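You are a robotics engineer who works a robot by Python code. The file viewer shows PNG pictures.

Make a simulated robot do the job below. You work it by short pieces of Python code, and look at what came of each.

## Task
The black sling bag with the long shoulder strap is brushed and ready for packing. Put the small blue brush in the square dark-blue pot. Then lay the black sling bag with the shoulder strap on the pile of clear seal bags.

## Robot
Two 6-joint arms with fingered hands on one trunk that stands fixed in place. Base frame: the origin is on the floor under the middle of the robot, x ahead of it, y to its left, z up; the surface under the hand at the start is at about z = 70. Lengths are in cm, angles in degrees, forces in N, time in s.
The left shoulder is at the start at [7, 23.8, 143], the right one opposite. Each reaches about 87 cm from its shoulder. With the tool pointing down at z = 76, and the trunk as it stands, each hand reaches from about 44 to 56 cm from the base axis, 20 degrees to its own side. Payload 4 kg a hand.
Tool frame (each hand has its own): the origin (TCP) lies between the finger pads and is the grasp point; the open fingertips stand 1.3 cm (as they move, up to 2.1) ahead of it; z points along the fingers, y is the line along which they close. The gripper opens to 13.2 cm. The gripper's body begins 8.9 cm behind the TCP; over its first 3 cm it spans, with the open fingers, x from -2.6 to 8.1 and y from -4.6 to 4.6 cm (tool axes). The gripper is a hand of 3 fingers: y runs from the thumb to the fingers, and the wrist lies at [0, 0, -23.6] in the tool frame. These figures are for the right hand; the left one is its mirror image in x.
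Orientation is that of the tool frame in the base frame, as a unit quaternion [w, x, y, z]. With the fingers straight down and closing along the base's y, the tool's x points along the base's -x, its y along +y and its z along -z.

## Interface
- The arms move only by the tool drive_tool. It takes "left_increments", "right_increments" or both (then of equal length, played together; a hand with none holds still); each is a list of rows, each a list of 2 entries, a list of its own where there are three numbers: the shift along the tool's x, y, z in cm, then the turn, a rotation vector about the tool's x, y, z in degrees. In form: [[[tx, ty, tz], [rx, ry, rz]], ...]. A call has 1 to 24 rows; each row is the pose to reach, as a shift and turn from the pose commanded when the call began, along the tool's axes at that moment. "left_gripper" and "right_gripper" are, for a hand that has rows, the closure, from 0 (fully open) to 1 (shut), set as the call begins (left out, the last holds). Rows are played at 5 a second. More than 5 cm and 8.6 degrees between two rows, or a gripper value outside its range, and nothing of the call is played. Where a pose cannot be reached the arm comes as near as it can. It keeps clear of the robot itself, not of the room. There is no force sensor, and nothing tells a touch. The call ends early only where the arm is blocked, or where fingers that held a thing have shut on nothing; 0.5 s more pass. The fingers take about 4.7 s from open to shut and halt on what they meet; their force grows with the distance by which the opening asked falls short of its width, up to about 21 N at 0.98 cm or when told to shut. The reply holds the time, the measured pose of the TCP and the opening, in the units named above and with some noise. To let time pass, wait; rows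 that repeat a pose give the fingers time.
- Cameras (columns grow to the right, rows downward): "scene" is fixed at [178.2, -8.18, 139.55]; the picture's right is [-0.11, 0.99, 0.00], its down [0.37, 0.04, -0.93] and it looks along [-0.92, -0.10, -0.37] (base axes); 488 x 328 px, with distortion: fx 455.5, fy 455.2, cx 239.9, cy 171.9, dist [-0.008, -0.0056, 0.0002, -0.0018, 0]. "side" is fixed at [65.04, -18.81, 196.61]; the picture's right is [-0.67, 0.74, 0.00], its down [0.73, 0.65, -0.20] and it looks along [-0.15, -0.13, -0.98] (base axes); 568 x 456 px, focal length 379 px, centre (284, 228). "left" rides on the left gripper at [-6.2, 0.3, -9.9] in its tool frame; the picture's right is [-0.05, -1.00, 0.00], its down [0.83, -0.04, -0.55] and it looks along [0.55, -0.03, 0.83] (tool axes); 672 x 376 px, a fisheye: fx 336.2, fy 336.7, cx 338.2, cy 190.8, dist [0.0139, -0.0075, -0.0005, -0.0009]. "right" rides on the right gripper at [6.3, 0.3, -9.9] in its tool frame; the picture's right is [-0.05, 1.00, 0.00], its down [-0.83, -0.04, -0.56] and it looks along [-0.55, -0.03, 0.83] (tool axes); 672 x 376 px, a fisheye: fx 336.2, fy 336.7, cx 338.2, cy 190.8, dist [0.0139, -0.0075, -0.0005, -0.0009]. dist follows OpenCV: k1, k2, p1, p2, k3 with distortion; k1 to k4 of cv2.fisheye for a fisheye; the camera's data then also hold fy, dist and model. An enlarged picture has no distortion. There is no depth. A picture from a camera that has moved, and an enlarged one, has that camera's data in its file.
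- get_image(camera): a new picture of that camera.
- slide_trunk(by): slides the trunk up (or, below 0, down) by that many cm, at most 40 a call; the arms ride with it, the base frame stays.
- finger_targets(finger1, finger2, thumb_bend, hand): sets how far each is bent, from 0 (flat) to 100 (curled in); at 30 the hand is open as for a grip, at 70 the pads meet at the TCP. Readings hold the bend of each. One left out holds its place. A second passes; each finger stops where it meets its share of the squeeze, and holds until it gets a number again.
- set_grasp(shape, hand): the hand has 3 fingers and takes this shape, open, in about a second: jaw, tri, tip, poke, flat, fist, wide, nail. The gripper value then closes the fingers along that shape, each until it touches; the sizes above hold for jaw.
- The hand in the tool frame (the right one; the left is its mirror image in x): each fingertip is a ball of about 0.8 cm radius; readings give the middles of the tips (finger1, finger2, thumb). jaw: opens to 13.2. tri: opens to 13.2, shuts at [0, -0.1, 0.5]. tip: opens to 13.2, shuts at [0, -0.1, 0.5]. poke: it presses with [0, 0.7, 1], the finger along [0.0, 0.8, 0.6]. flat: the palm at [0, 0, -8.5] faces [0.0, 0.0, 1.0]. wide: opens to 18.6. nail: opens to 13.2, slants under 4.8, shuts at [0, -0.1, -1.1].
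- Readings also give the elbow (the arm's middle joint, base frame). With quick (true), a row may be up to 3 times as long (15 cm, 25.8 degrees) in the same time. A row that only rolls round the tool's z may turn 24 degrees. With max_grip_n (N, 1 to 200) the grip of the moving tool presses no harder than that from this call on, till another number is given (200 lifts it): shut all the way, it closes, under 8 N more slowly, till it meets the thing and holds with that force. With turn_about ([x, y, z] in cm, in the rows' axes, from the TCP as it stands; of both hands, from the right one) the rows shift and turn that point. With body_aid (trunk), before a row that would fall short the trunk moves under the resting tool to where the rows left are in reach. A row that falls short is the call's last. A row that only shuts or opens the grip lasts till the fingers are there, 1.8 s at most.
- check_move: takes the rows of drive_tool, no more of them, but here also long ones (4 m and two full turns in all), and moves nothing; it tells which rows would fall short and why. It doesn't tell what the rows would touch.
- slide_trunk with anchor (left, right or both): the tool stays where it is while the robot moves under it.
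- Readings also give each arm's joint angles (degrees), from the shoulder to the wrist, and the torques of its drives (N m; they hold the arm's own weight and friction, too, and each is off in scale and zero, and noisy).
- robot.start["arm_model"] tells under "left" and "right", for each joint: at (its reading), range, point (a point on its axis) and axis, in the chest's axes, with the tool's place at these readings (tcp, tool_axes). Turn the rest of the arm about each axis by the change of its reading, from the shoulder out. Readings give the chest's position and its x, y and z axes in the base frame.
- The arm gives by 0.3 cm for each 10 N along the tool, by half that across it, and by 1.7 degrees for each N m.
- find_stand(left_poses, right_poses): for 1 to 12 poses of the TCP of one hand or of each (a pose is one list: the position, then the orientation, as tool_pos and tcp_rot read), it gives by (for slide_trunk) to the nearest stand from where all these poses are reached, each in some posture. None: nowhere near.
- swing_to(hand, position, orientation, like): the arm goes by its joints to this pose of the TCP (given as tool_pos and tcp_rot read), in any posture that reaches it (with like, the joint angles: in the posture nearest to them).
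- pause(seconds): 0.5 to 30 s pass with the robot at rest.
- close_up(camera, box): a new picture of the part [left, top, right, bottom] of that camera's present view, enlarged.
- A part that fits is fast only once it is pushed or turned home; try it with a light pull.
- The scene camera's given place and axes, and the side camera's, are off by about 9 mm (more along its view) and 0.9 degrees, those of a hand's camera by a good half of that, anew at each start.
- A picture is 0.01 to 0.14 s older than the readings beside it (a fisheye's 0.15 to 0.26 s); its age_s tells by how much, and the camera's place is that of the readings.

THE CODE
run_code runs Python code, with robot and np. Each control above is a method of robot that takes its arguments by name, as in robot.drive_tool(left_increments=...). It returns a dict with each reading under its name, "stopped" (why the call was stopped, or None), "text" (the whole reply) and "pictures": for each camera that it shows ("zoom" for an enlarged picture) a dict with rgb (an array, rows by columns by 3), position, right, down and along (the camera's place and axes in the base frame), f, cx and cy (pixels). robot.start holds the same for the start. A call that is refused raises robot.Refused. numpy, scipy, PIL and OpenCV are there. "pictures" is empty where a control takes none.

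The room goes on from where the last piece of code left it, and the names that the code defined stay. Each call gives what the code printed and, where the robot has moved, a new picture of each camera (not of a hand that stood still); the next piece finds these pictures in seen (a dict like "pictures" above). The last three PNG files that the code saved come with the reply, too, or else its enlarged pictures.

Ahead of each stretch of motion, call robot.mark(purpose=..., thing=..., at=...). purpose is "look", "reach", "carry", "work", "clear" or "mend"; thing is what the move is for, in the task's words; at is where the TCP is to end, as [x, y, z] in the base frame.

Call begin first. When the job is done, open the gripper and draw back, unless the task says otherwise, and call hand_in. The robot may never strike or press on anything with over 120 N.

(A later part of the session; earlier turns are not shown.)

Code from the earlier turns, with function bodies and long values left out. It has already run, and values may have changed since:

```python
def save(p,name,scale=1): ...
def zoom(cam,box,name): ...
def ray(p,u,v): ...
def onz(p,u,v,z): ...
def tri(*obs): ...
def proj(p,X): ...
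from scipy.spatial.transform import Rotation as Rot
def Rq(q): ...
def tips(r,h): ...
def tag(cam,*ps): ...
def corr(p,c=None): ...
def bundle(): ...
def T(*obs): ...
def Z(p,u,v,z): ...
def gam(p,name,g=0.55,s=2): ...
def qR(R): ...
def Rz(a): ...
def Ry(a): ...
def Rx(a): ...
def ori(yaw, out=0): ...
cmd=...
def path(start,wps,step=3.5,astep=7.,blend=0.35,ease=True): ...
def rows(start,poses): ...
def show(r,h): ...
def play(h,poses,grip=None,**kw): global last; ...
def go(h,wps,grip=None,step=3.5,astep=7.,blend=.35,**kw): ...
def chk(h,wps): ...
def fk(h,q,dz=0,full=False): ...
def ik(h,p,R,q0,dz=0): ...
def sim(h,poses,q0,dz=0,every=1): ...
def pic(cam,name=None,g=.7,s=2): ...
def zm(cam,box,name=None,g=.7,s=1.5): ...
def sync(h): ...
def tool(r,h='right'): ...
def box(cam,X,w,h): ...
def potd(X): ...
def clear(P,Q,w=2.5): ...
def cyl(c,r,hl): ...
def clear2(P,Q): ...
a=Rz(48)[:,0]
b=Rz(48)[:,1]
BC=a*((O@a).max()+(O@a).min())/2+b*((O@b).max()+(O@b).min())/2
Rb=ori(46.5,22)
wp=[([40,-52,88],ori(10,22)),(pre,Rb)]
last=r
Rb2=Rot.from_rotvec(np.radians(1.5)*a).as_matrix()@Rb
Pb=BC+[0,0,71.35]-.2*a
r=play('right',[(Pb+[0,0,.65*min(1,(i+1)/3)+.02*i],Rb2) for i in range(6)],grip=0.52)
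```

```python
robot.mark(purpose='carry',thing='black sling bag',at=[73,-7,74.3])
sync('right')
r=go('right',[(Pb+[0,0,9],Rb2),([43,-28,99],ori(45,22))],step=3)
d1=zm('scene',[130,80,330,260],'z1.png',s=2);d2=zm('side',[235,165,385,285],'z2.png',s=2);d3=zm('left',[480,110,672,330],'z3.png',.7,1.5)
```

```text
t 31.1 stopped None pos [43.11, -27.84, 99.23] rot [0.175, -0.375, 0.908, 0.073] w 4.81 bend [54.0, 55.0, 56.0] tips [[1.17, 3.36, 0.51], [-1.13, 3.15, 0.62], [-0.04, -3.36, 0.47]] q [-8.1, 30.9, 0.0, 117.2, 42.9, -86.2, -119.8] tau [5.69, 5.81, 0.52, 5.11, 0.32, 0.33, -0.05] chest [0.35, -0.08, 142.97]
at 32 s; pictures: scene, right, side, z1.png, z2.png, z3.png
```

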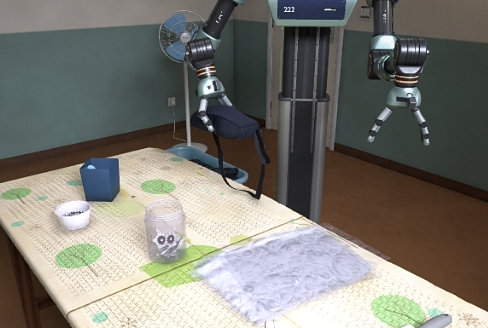

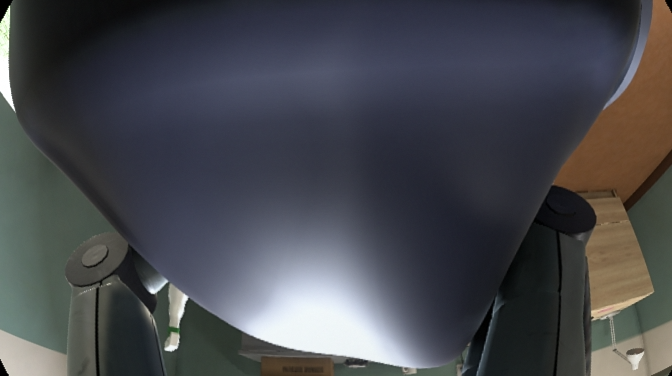

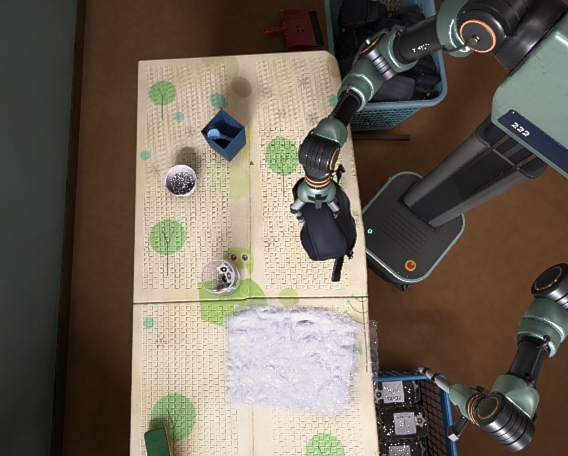

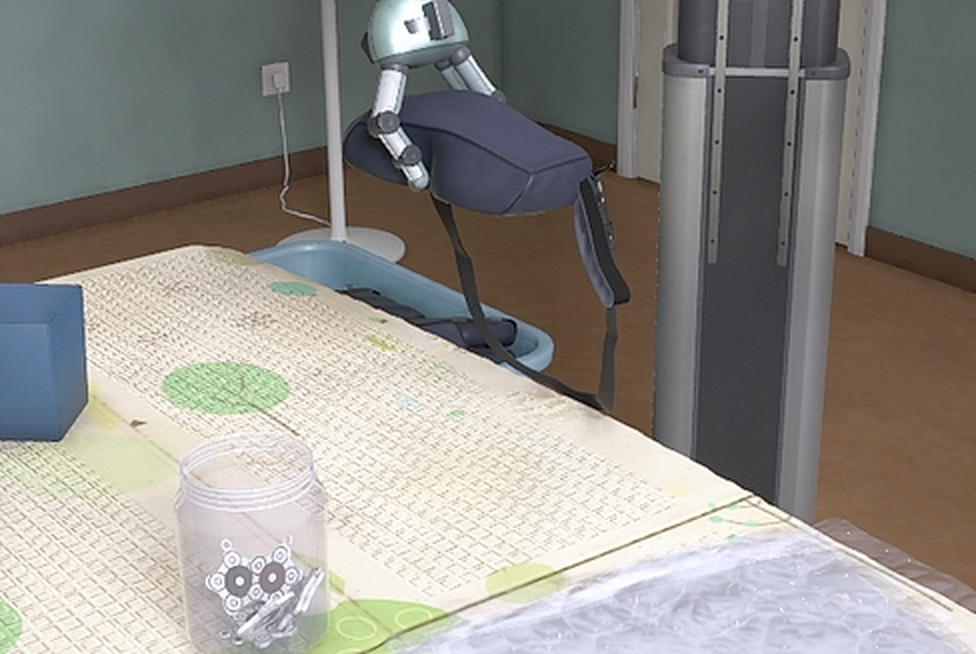

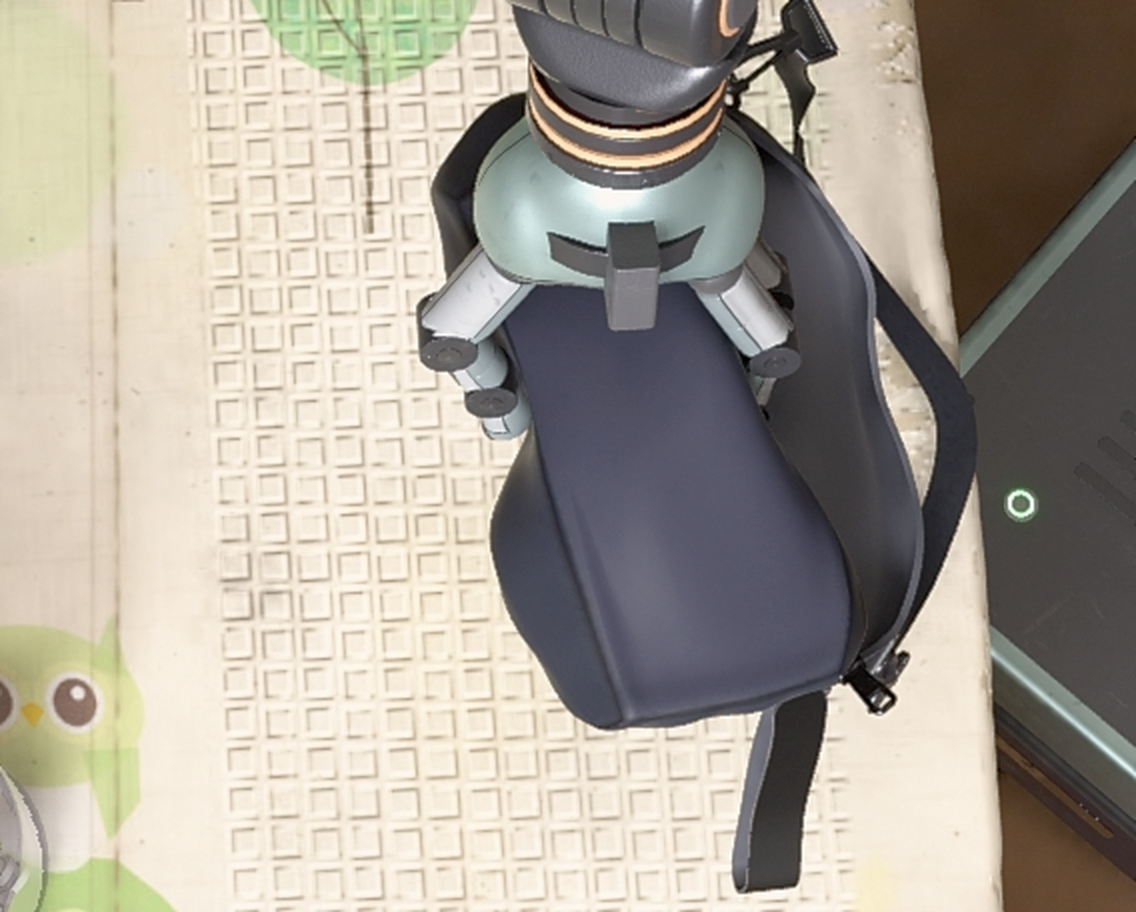

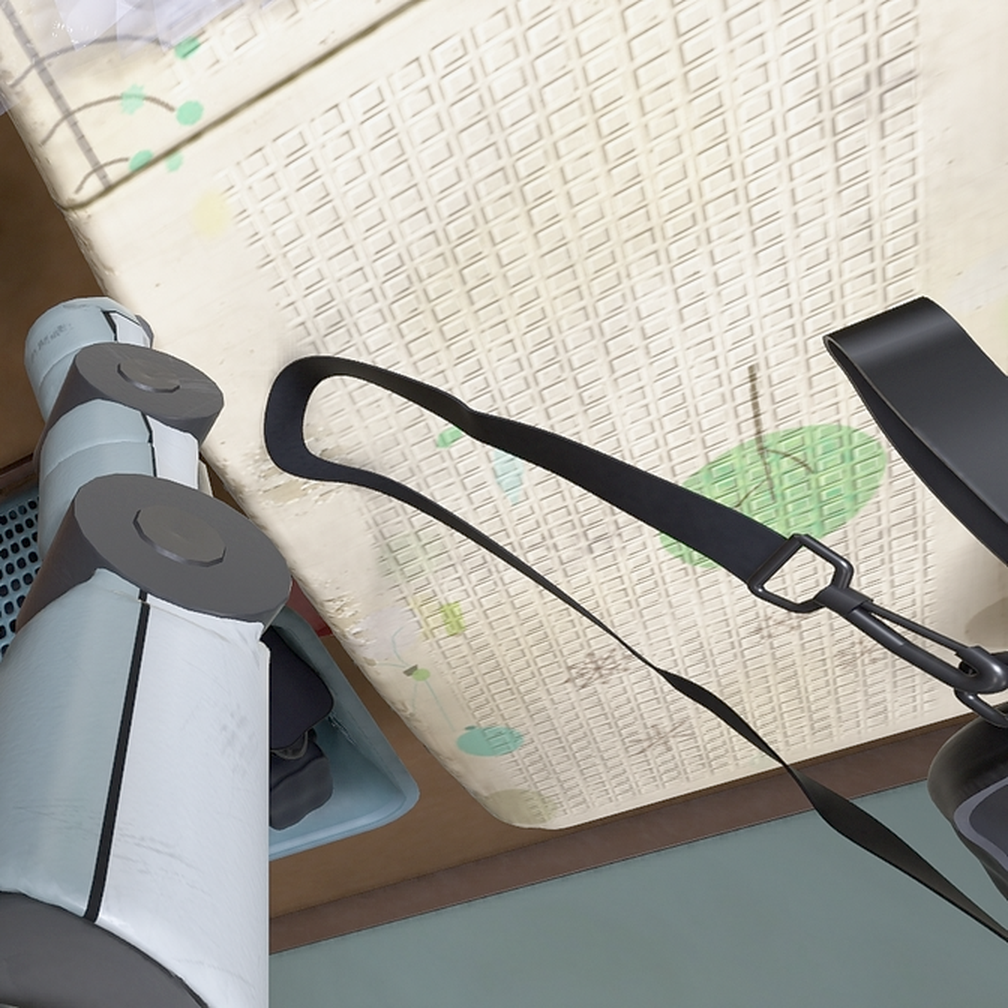

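```python
Rl=ori(30,25)
wp=[([50,-24,106],ori(41,24)),([71,-2.5,107],Rl)]
sync('right')
ps=path(cmd['right'],wp,2.6,5)
q1=sim('right',ps,last['right_joint angles'],every=4)
for dz in(-28,-31,-34): print(dz,ik('right',np.array([75,-8,74.5]),Rl,q1,dz),ik('right',np.array([71,-2.5,107]),Rl,q1,dz))
r=play('right',ps,grip=0.61)
d1=zm('scene',[190,70,420,300],'z1.png',s=2);d2=zm('side',[215,280,425,450],'z2.png',s=2);d3=pic('left','z3.png',.7,1.5)
```

```text
0 [ 43.9 -27.4 100.1] [  -6.   29.    0.  117.   41.  -89. -120.] 0.0
4 [ 50.7 -23.1 105.7] [  10.   14.    0.  113.   30. -102. -119.] 0.0
8 [ 57.8 -16.1 106.4] [  21.   -4.    0.  100.   11. -101. -122.] 0.0
12 [ 64.8  -8.8 106.7] [  33.  -14.    0.   80.   -0.  -92. -118.] 0.0
16 [ 71.   -2.5 107. ] [  47.  -18.    0.   54.   -4.  -79. -109.] 0.0
-28 (array([  58.03,  -10.2 ,    0.  ,   27.96,    4.38,  -63.23, -113.6 ]), np.float64(4.9961133545038445e-14)) (array([  75.02,  -18.15,    0.  ,   55.26,    1.06, -106.61, -102.9 ]), np.float64(6.964366598309861e-11))
-31 (array([  56.58,  -10.55,    0.  ,   36.13,    3.69,  -69.94, -112.91]), np.float64(1.859362009375356e-13)) (array([  79.88,  -17.63,    0.  ,   51.55,    2.65, -107.5 , -101.95]), np.float64(3.310454106166413e-14))
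-34 (array([  56.66,  -10.84,    0.  ,   41.38,    3.34,  -75.24, -112.32]), np.float64(6.544346104071855e-14)) (array([  85.25,  -17.02,    0.  ,   46.7 ,    4.41, -107.72, -101.08]), np.float64(9.886061132160558e-13))
t 36.5 stopped None pos [66.89, -6.76, 106.59] rot [0.208, -0.268, 0.939, 0.057] w 7.16 bend [48.0, 48.0, 48.0] tips [[1.22, 4.33, 0.55], [-1.13, 4.38, 0.45], [0.05, -4.56, 0.44]] q [36.4, -15.7, 0.0, 73.4, -2.6, -87.7, -115.5] tau [15.72, -3.25, 0.51, 5.47, 0.3, 0.31, -0.01] chest [0.27, 0.02, 142.97]
at 37 s; pictures: scene, right, side, z1.png, z2.png, z3.png
```

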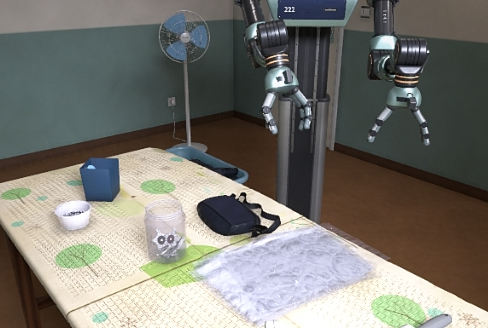

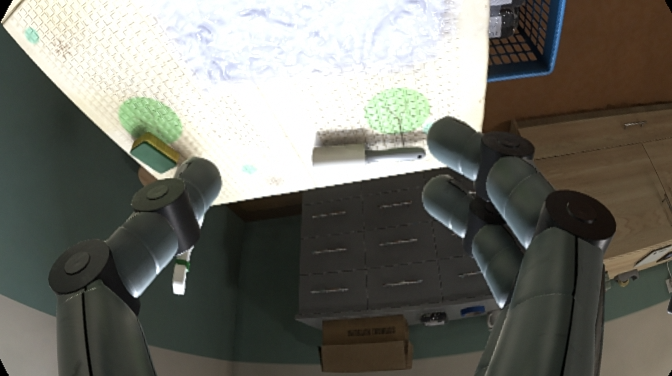

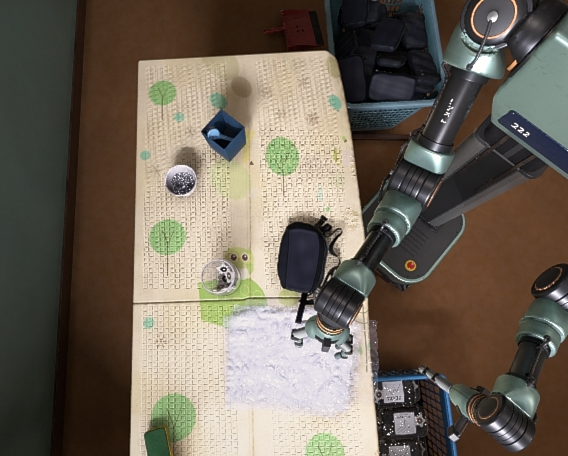

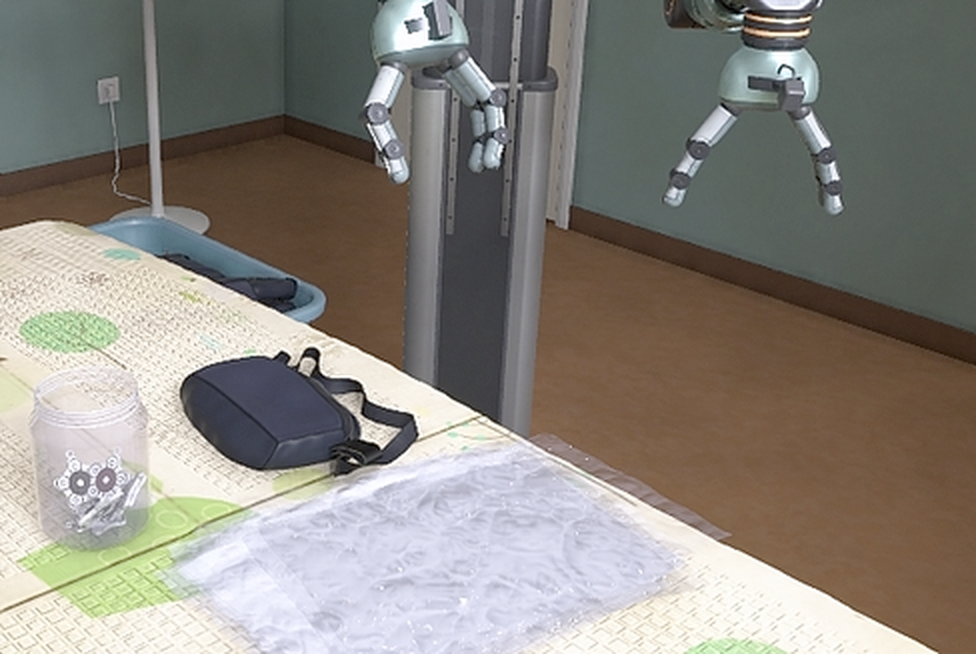

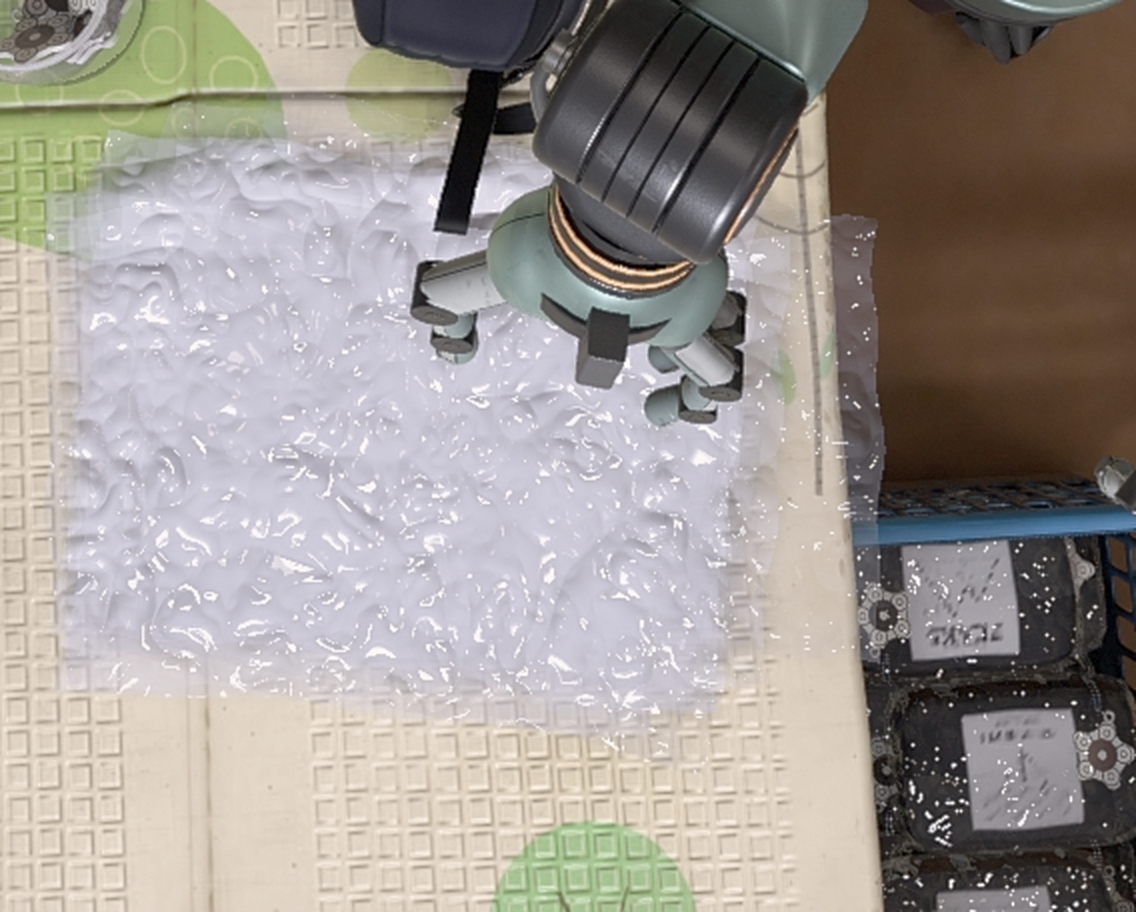

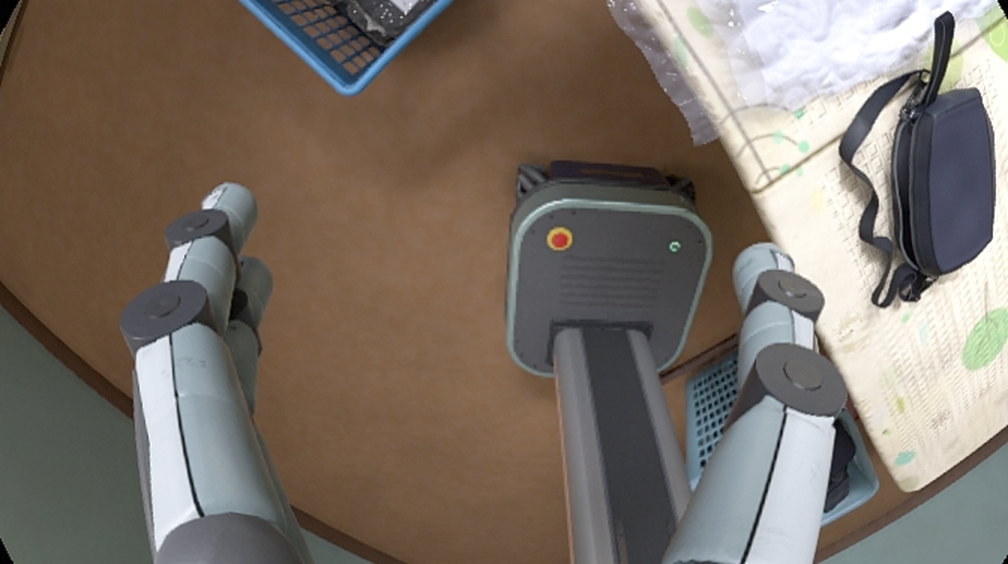

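```python
print(last['text'])
n1=zm('side',[250,205,380,330],'z1.png',g=.55,s=2);n2=zm('scene',[185,180,295,254],'z2.png',g=.55,s=2);n3=zm('left',[540,0,672,215],'z3.png',.6,1.5)
```

```text
t: 36.5
left_tool_pos: [54.56, 23.8, 100.14]
left_tcp_rot: [-0.001, -0.001, 1.0, 0.0]
left_gripper_width: 13.19
left_shape: jaw
left_bend: [30.0, 30.0, 30.0]
left_fingertips: [[-1.14, 7.42, 0.53], [1.26, 7.45, 0.53], [-0.04, -7.51, 0.35]]
left_joint angles: [25.7, -0.1, 0.0, 85.3, -0.1, -111.0, 90.0]
left_joint torques: [13.15, 0.58, -0.97, 6.39, 0.04, 0.28, -0.1]
left_elbow: [23.5, 23.86, 115.52]
right_tool_pos: [66.89, -6.76, 106.59]
right_tcp_rot: [0.208, -0.268, 0.939, 0.057]
right_gripper_width: 7.16
right_shape: wide
right_bend: [48.0, 48.0, 48.0]
right_fingertips: [[1.22, 4.33, 0.55], [-1.13, 4.38, 0.45], [0.05, -4.56, 0.44]]
right_joint angles: [36.4, -15.7, 0.0, 73.4, -2.6, -87.7, -115.5]
right_joint torques: [15.72, -3.25, 0.51, 5.47, 0.3, 0.31, -0.01]
right_elbow: [27.7, -15.08, 120.12]
right hand out of reach, approached as far as the arm can: row 15 (row 15: the arm would meet the robot's body; short by 2.1 cm and 1.0 degrees)
right joints allow a turn about the tool's z of: [280.0, -50.0]
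trunk travel left (down, up): [-87.6, 6.4]
chest position: [0.27, 0.02, 142.97]
chest axes: [[1.0, 0.0, -0.0029], [0.0, 1.0, -0.0002], [0.0029, 0.0002, 1.0]]
at 37 s; pictures: z1.png, z2.png, z3.png
```

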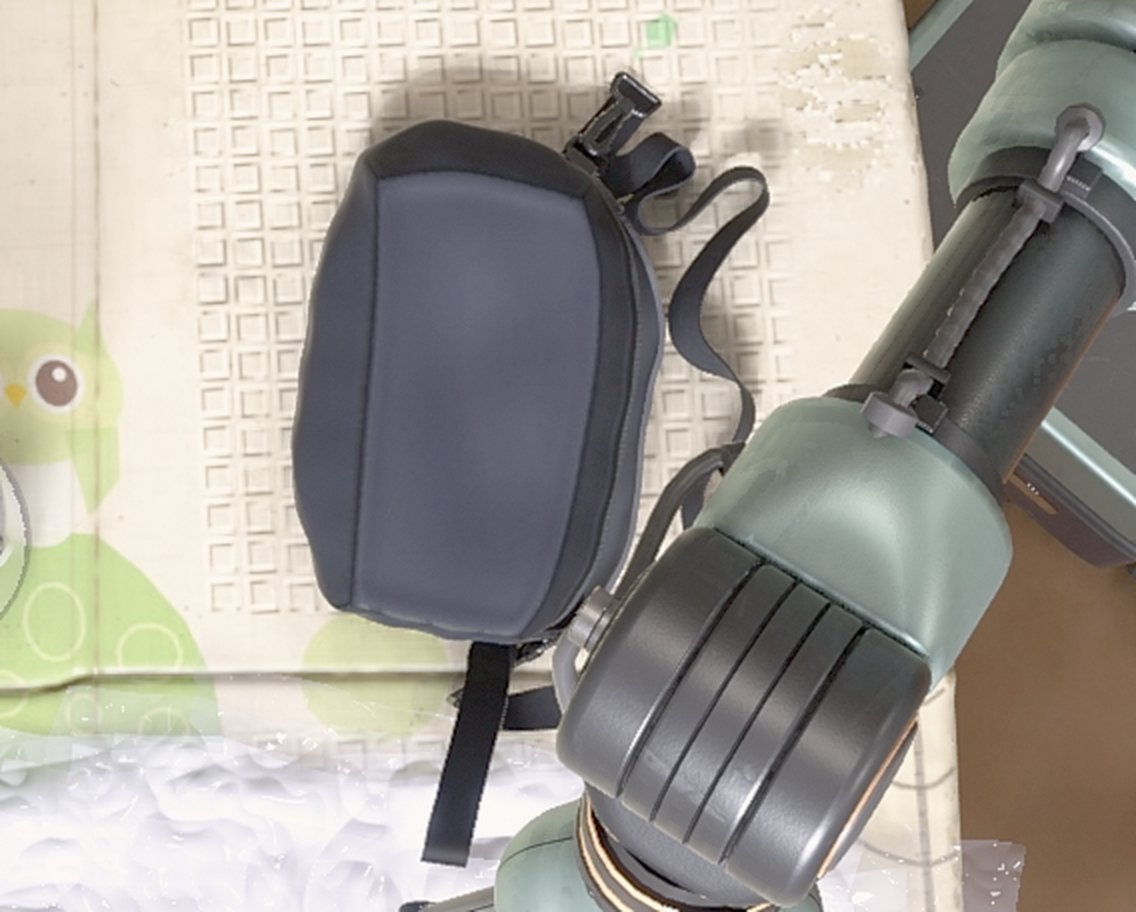

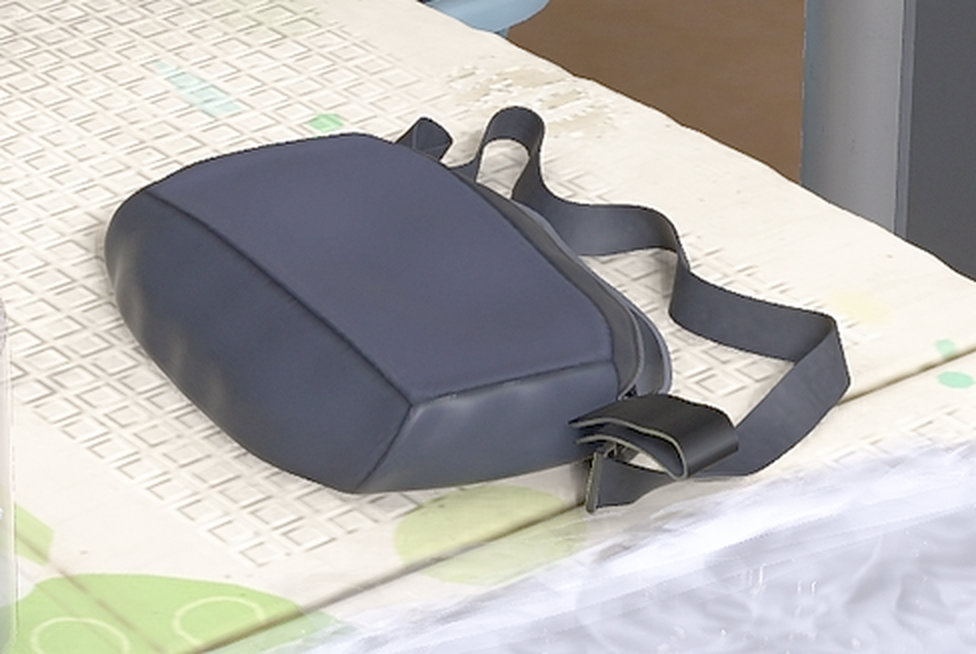

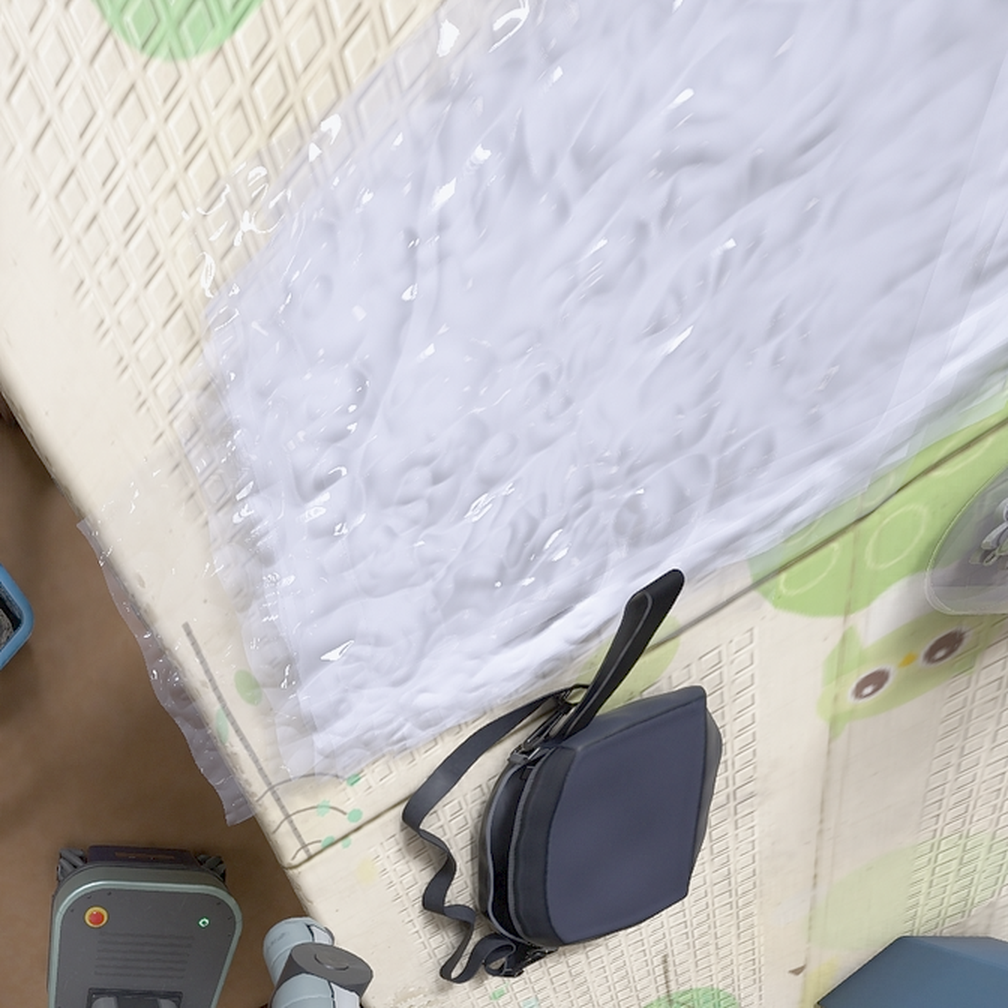

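```python
outl=[(362,158),(328,225),(309,310),(295,410),(294,480),(310,550),(330,603),(400,628),(470,641),(545,632),(590,595),(628,550),(642,460),(655,380),(664,310),(650,255),(620,205),(570,158),(500,130),(435,120)]
O=np.array([Z(n1,u/2,v/2,72.2) for u,v in outl])
for yaw in(31,34,37,40):
    print(yaw,np.ptp(O@Rz(yaw)[:,0]),np.ptp(O@Rz(yaw)[:,1]))
a=Rz(35)[:,0];b=Rz(35)[:,1]
BC=a*((O@a).max()+(O@a).min())/2+b*((O@b).max()+(O@b).min())/2;print(BC)
print(np.c_[(O-BC)@a,(O-BC)@b].round(1).tolist())
St=np.array([Z(n1,u/2,v/2,71.2) for u,v in[(672,330),(690,362),(725,380),(742,405),(737,440),(705,480),(685,520)]])
print('strap',np.c_[(St-BC)@a,(St-BC)@b].round(1).tolist())
cmd['right']=tool(last)
Rb=ori(35,22);Pb=BC+1.0*a+[0,0,72.0]
Rl=ori(36,23)
qb=sim('right',path(cmd['right'],[(Pb+[0,0,9],Rb),(Pb,Rb)]),last['right_joint angles'],every=4)
chk('right',[(Pb+[0,0,9],Rb),(Pb,Rb),(Pb+[0,0,10],Rb),([56,-19,103],Rb),([72,-6,105],Rl)])
print(robot.find_stand(right_poses=[[75,-7,74.3]+qR(Rl),[72,-6,103]+qR(Rl)])['text'])
```

```text
31 23.152633794916333 16.077011891061694
34 23.309130591064097 16.0115482023715
37 23.517832734788918 16.34304789237062
40 23.6620741336922 16.631650484772145
[ 49.63 -24.85   0.  ]
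[[-9.5, -6.4], [-6.2, -7.6], [-2.2, -8.0], [2.4, -8.1], [5.5, -7.7], [8.5, -6.6], [10.8, -5.5], [11.5, -2.2], [11.7, 0.9], [10.9, 4.2], [9.0, 6.0], [6.9, 7.5], [2.8, 7.7], [-0.9, 8.0], [-4.1, 8.1], [-6.6, 7.2], [-8.7, 5.6], [-10.6, 3.1], [-11.6, -0.2], [-11.7, -3.3]]
strap [[-3.4, 8.6], [-2.0, 9.6], [-1.4, 11.2], [-0.3, 12.1], [1.3, 12.0], [3.2, 10.7], [5.1, 10.0]]
0 [ 66.1  -7.6 105.4] [  34.  -15.    0.   75.   -2.  -87. -116.] 0.0
4 [ 59.7 -14.4  95.5] [  19.   -6.    0.   82.    6.  -81. -122.] 0.0
8 [ 53.4 -21.2  85.6] [   8.    3.    0.   80.   17.  -69. -128.] 0.0
12 [ 50.5 -24.3  73.7] [  11.    6.    0.   52.   25.  -48. -140.] 0.0
13 [ 50.5 -24.3  72. ] [  14.    6.    0.   44.   27.  -43. -143.] 0.0
every row is in reach
right fingertips at the last pose, as now bent (base frame): [[68.8, -3.0, 104.1], [70.5, -1.7, 105.0], [74.9, -9.6, 104.6]]
by: None
at 37 s; pictures: scene, side
```

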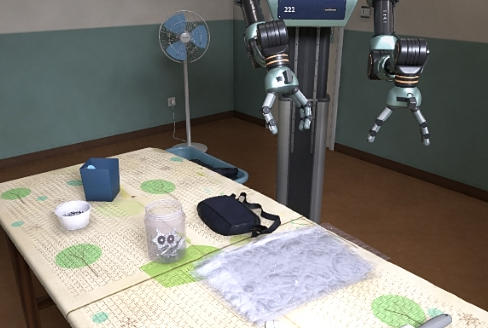

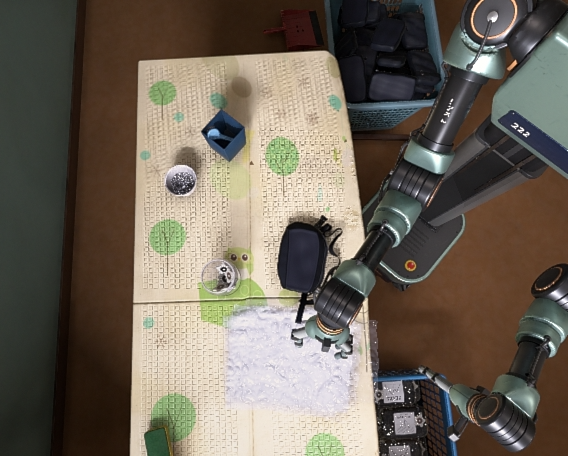

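```python
for p in([75,-7,74.3],[73.5,-7,74.3],[72,-6,74.3],[70,-6,74.3]):
    for yaw,out in[(36,23),(30,26),(30,30)]:
        print(p,yaw,out,robot.find_stand(right_poses=[p+qR(ori(yaw,out))])['text'],ik('right',np.array(p),ori(yaw,out),q1,-32)[0])
```

```text
[75, -7, 74.3] 36 23 by: None [  62.6   -10.69    0.     26.71    5.84  -69.25 -118.46]
[75, -7, 74.3] 30 26 by: -40.0 [  55.76  -11.49    0.     38.6     3.13  -70.64 -112.25]
[75, -7, 74.3] 30 30 by: -50.0 [  51.01  -11.25    0.     46.05    4.48  -69.8  -113.48]
[73.5, -7, 74.3] 36 23 by: -40.0 [  55.61  -11.32    0.     39.85    4.26  -75.52 -118.09]
[73.5, -7, 74.3] 30 26 by: -40.0 [  50.75  -12.14    0.     47.74    1.95  -74.88 -112.29]
[73.5, -7, 74.3] 30 30 by: -50.0 [  46.74  -11.88    0.     53.65    3.45  -73.23 -113.49]
[72, -6, 74.3] 36 23 by: -40.0 [  51.22  -12.93    0.     47.62    2.32  -78.96 -117.35]
[72, -6, 74.3] 30 26 by: -40.0 [  47.01  -13.83    0.     54.08   -0.    -77.58 -111.82]
[72, -6, 74.3] 30 30 by: -50.0 [  43.34  -13.61    0.     59.27    1.47  -75.51 -113.04]
[70, -6, 74.3] 36 23 by: -40.0 [  45.82  -13.91    0.     57.16    0.82  -83.25 -117.63]
[70, -6, 74.3] 30 26 by: -40.0 [  42.14  -14.89    0.     62.45   -1.44  -81.21 -112.35]
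[70, -6, 74.3] 30 30 by: -50.0 [  38.8   -14.66    0.     66.89    0.14  -78.73 -113.52]
at 37 s; pictures: scene, side
```

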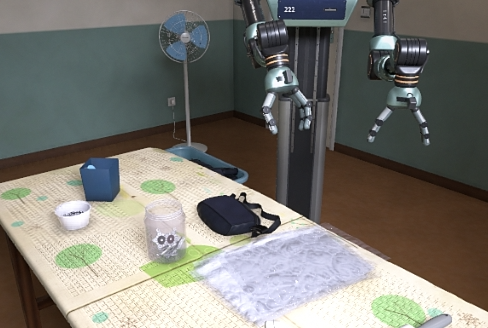

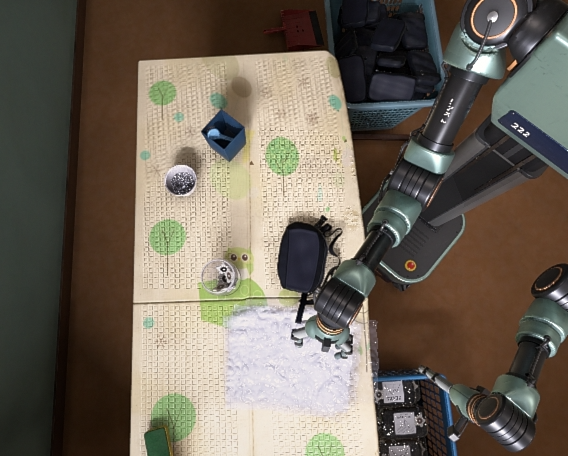

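```python
Rb=ori(35,23);Rb2=Rot.from_rotvec(np.radians(1.5)*a).as_matrix()@Rb
Pb=BC+1.1*a+[0,0,71.5]
robot.mark(purpose='mend',thing='black sling bag',at=Pb.tolist())
r=go('right',[(Pb+[0,0,7],Rb2)],grip=0.04,step=2.8)
sync('right')
if last['right_gripper_width']>16.5:
    r=go('right',[(Pb,Rb2)],step=2.5)
for t in tips(last,'right'): print(t,(t-BC)@a,(t-BC)@b)
n1=zm('side',[250,205,380,330],'z1.png',g=.55,s=2);n2=zm('scene',[180,165,300,254],'z2.png',g=.55,s=2);n3=zm('left',[560,30,672,200],'z3.png',.6,1.5)
```

```text
t 39.9 stopped None pos [50.54, -24.31, 78.45] rot [0.185, -0.293, 0.935, 0.072] w 17.72 bend [7.0, 8.0, 0.0] tips [[1.15, 9.76, -0.99], [-1.22, 9.68, -0.83], [-0.02, -9.83, -1.27]] q [6.5, 7.6, 0.0, 67.6, 25.6, -57.8, -135.0] tau [8.82, 2.17, 0.77, 5.48, 0.12, 0.14, 0.02] chest [0.35, -0.06, 142.89]
t 41.2 stopped None pos [50.47, -24.25, 71.47] rot [0.185, -0.294, 0.935, 0.073] w 17.72 bend [7.0, 8.0, 0.0] tips [[1.15, 9.76, -0.99], [-1.22, 9.68, -0.83], [-0.02, -9.83, -1.27]] q [15.9, 6.2, 0.0, 40.4, 31.3, -42.4, -146.6] tau [9.8, 2.12, 0.68, 4.29, 0.24, 0.15, -0.01] chest [0.36, -0.02, 142.89]
[ 43.67 -17.12  72.21] -0.45156929789119865 9.749293085227068
[ 45.56 -15.91  72.98] 1.7944469276753539 9.656946132584
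[ 55.77 -32.58  72.37] 0.5967496861598147 -9.84886128046119
at 41 s; pictures: scene, right, side, z1.png, z2.png, z3.png
```

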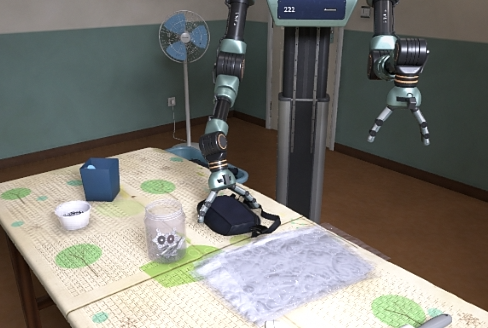

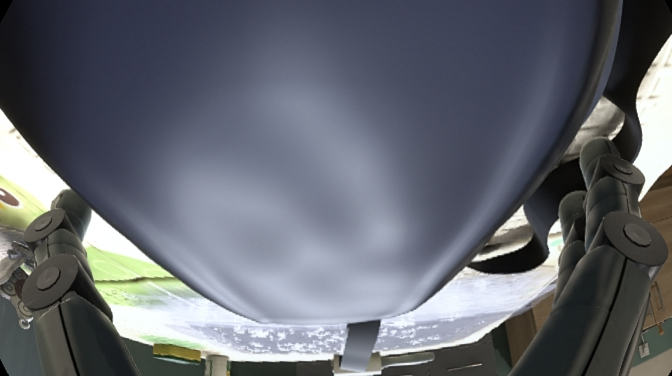

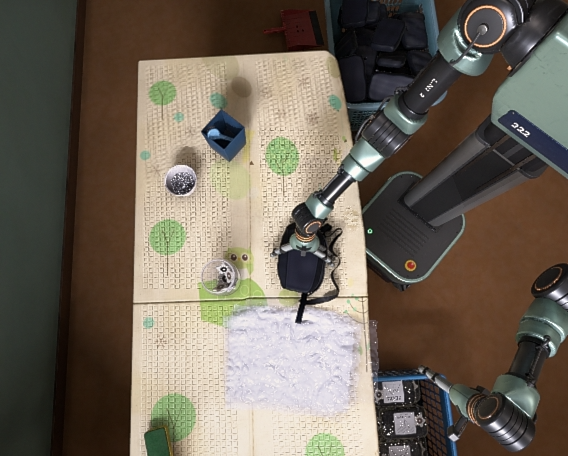

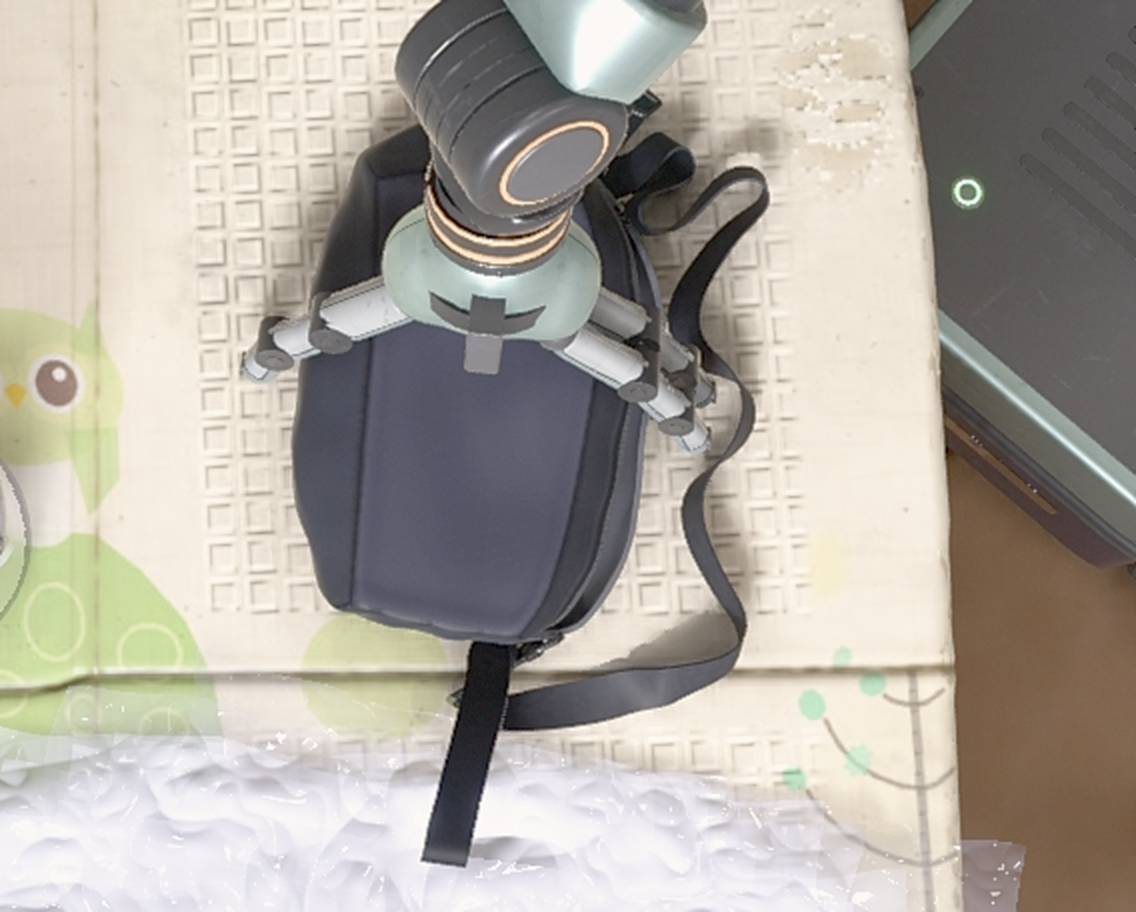

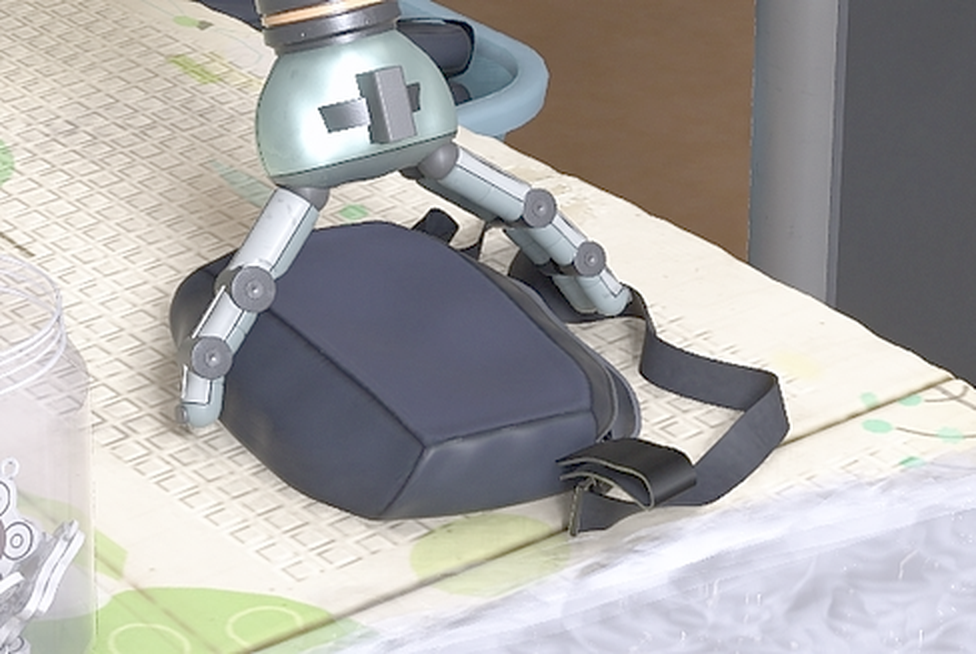

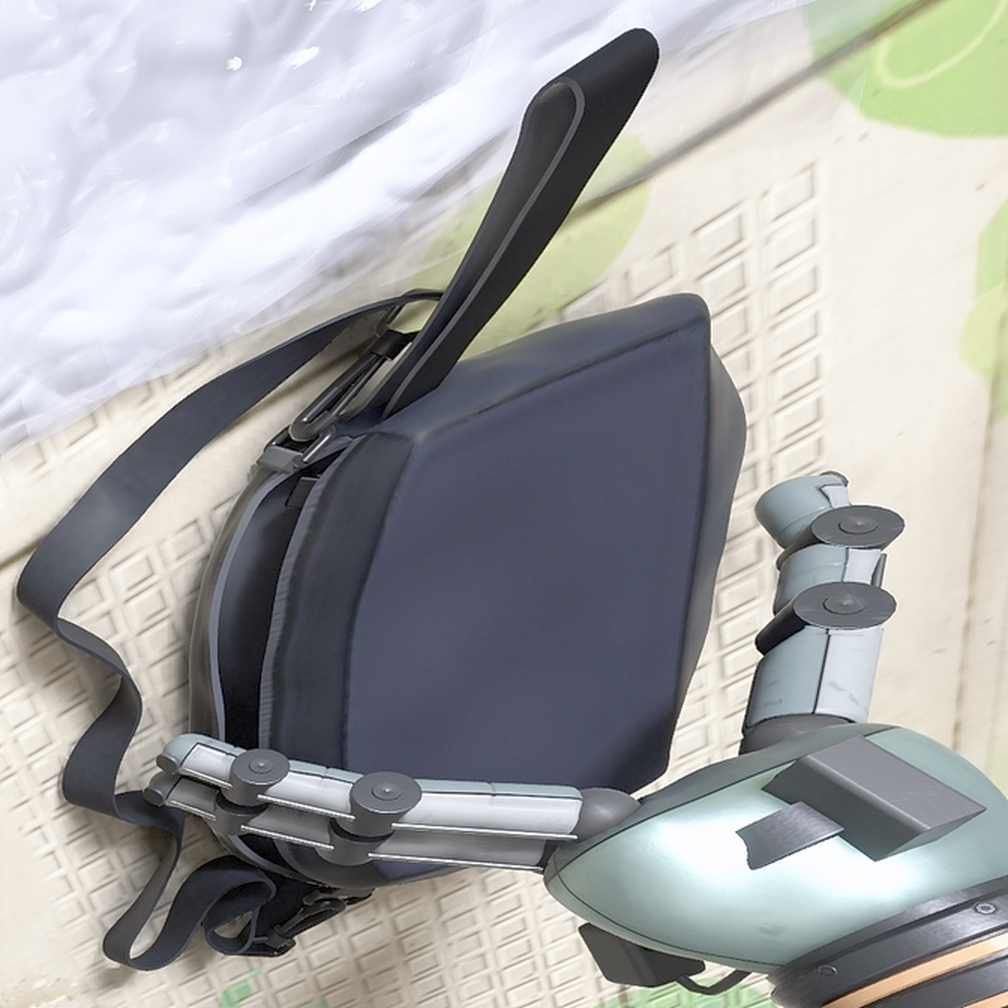

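```python
zs=[0,.03,.1,.22,.36,.48,.52,.54]
r=play('right',[(Pb+[0,0,z],Rb2) for z in zs],grip=1.0,max_grip_n=18)
for i in range(3):
    w=last['right_gripper_width']
    if w<2.5: break
    r=play('right',[cmd['right']]*int(np.clip(w/3.0*5-2,1,16)))
    if w-last['right_gripper_width']<.5: break
for t in tips(last,'right'): print(t,(t-BC)@a,(t-BC)@b)
n1=zm('side',[250,205,380,330],'z1.png',g=.55,s=2);n2=zm('scene',[180,165,300,254],'z2.png',g=.55,s=2);n3=zm('left',[560,30,672,200],'z3.png',.6,1.5)
```

```text
t 47.3 stopped None pos [50.65, -24.27, 72.09] rot [0.185, -0.294, 0.935, 0.073] w 2.48 bend [60.0, 72.0, 61.0] tips [[1.25, 2.47, 0.38], [-1.21, 0.2, 0.32], [0.02, -1.95, 0.21]] q [14.7, 6.3, 0.0, 43.8, 30.3, -44.2, -145.0] tau [9.44, 2.16, 0.45, 4.77, 0.25, -0.05, -0.01] chest [0.37, -0.03, 142.9]
[ 48.39 -22.81  71.32] 0.15447774780947374 2.3803816136256306
[ 51.55 -23.4   72.27] 2.4067295495391727 0.09229419702176123
[ 51.82 -25.82  71.83] 1.2394599504550516 -2.0511686401558493
at 48 s; pictures: scene, right, side, z1.png, z2.png, z3.png
```

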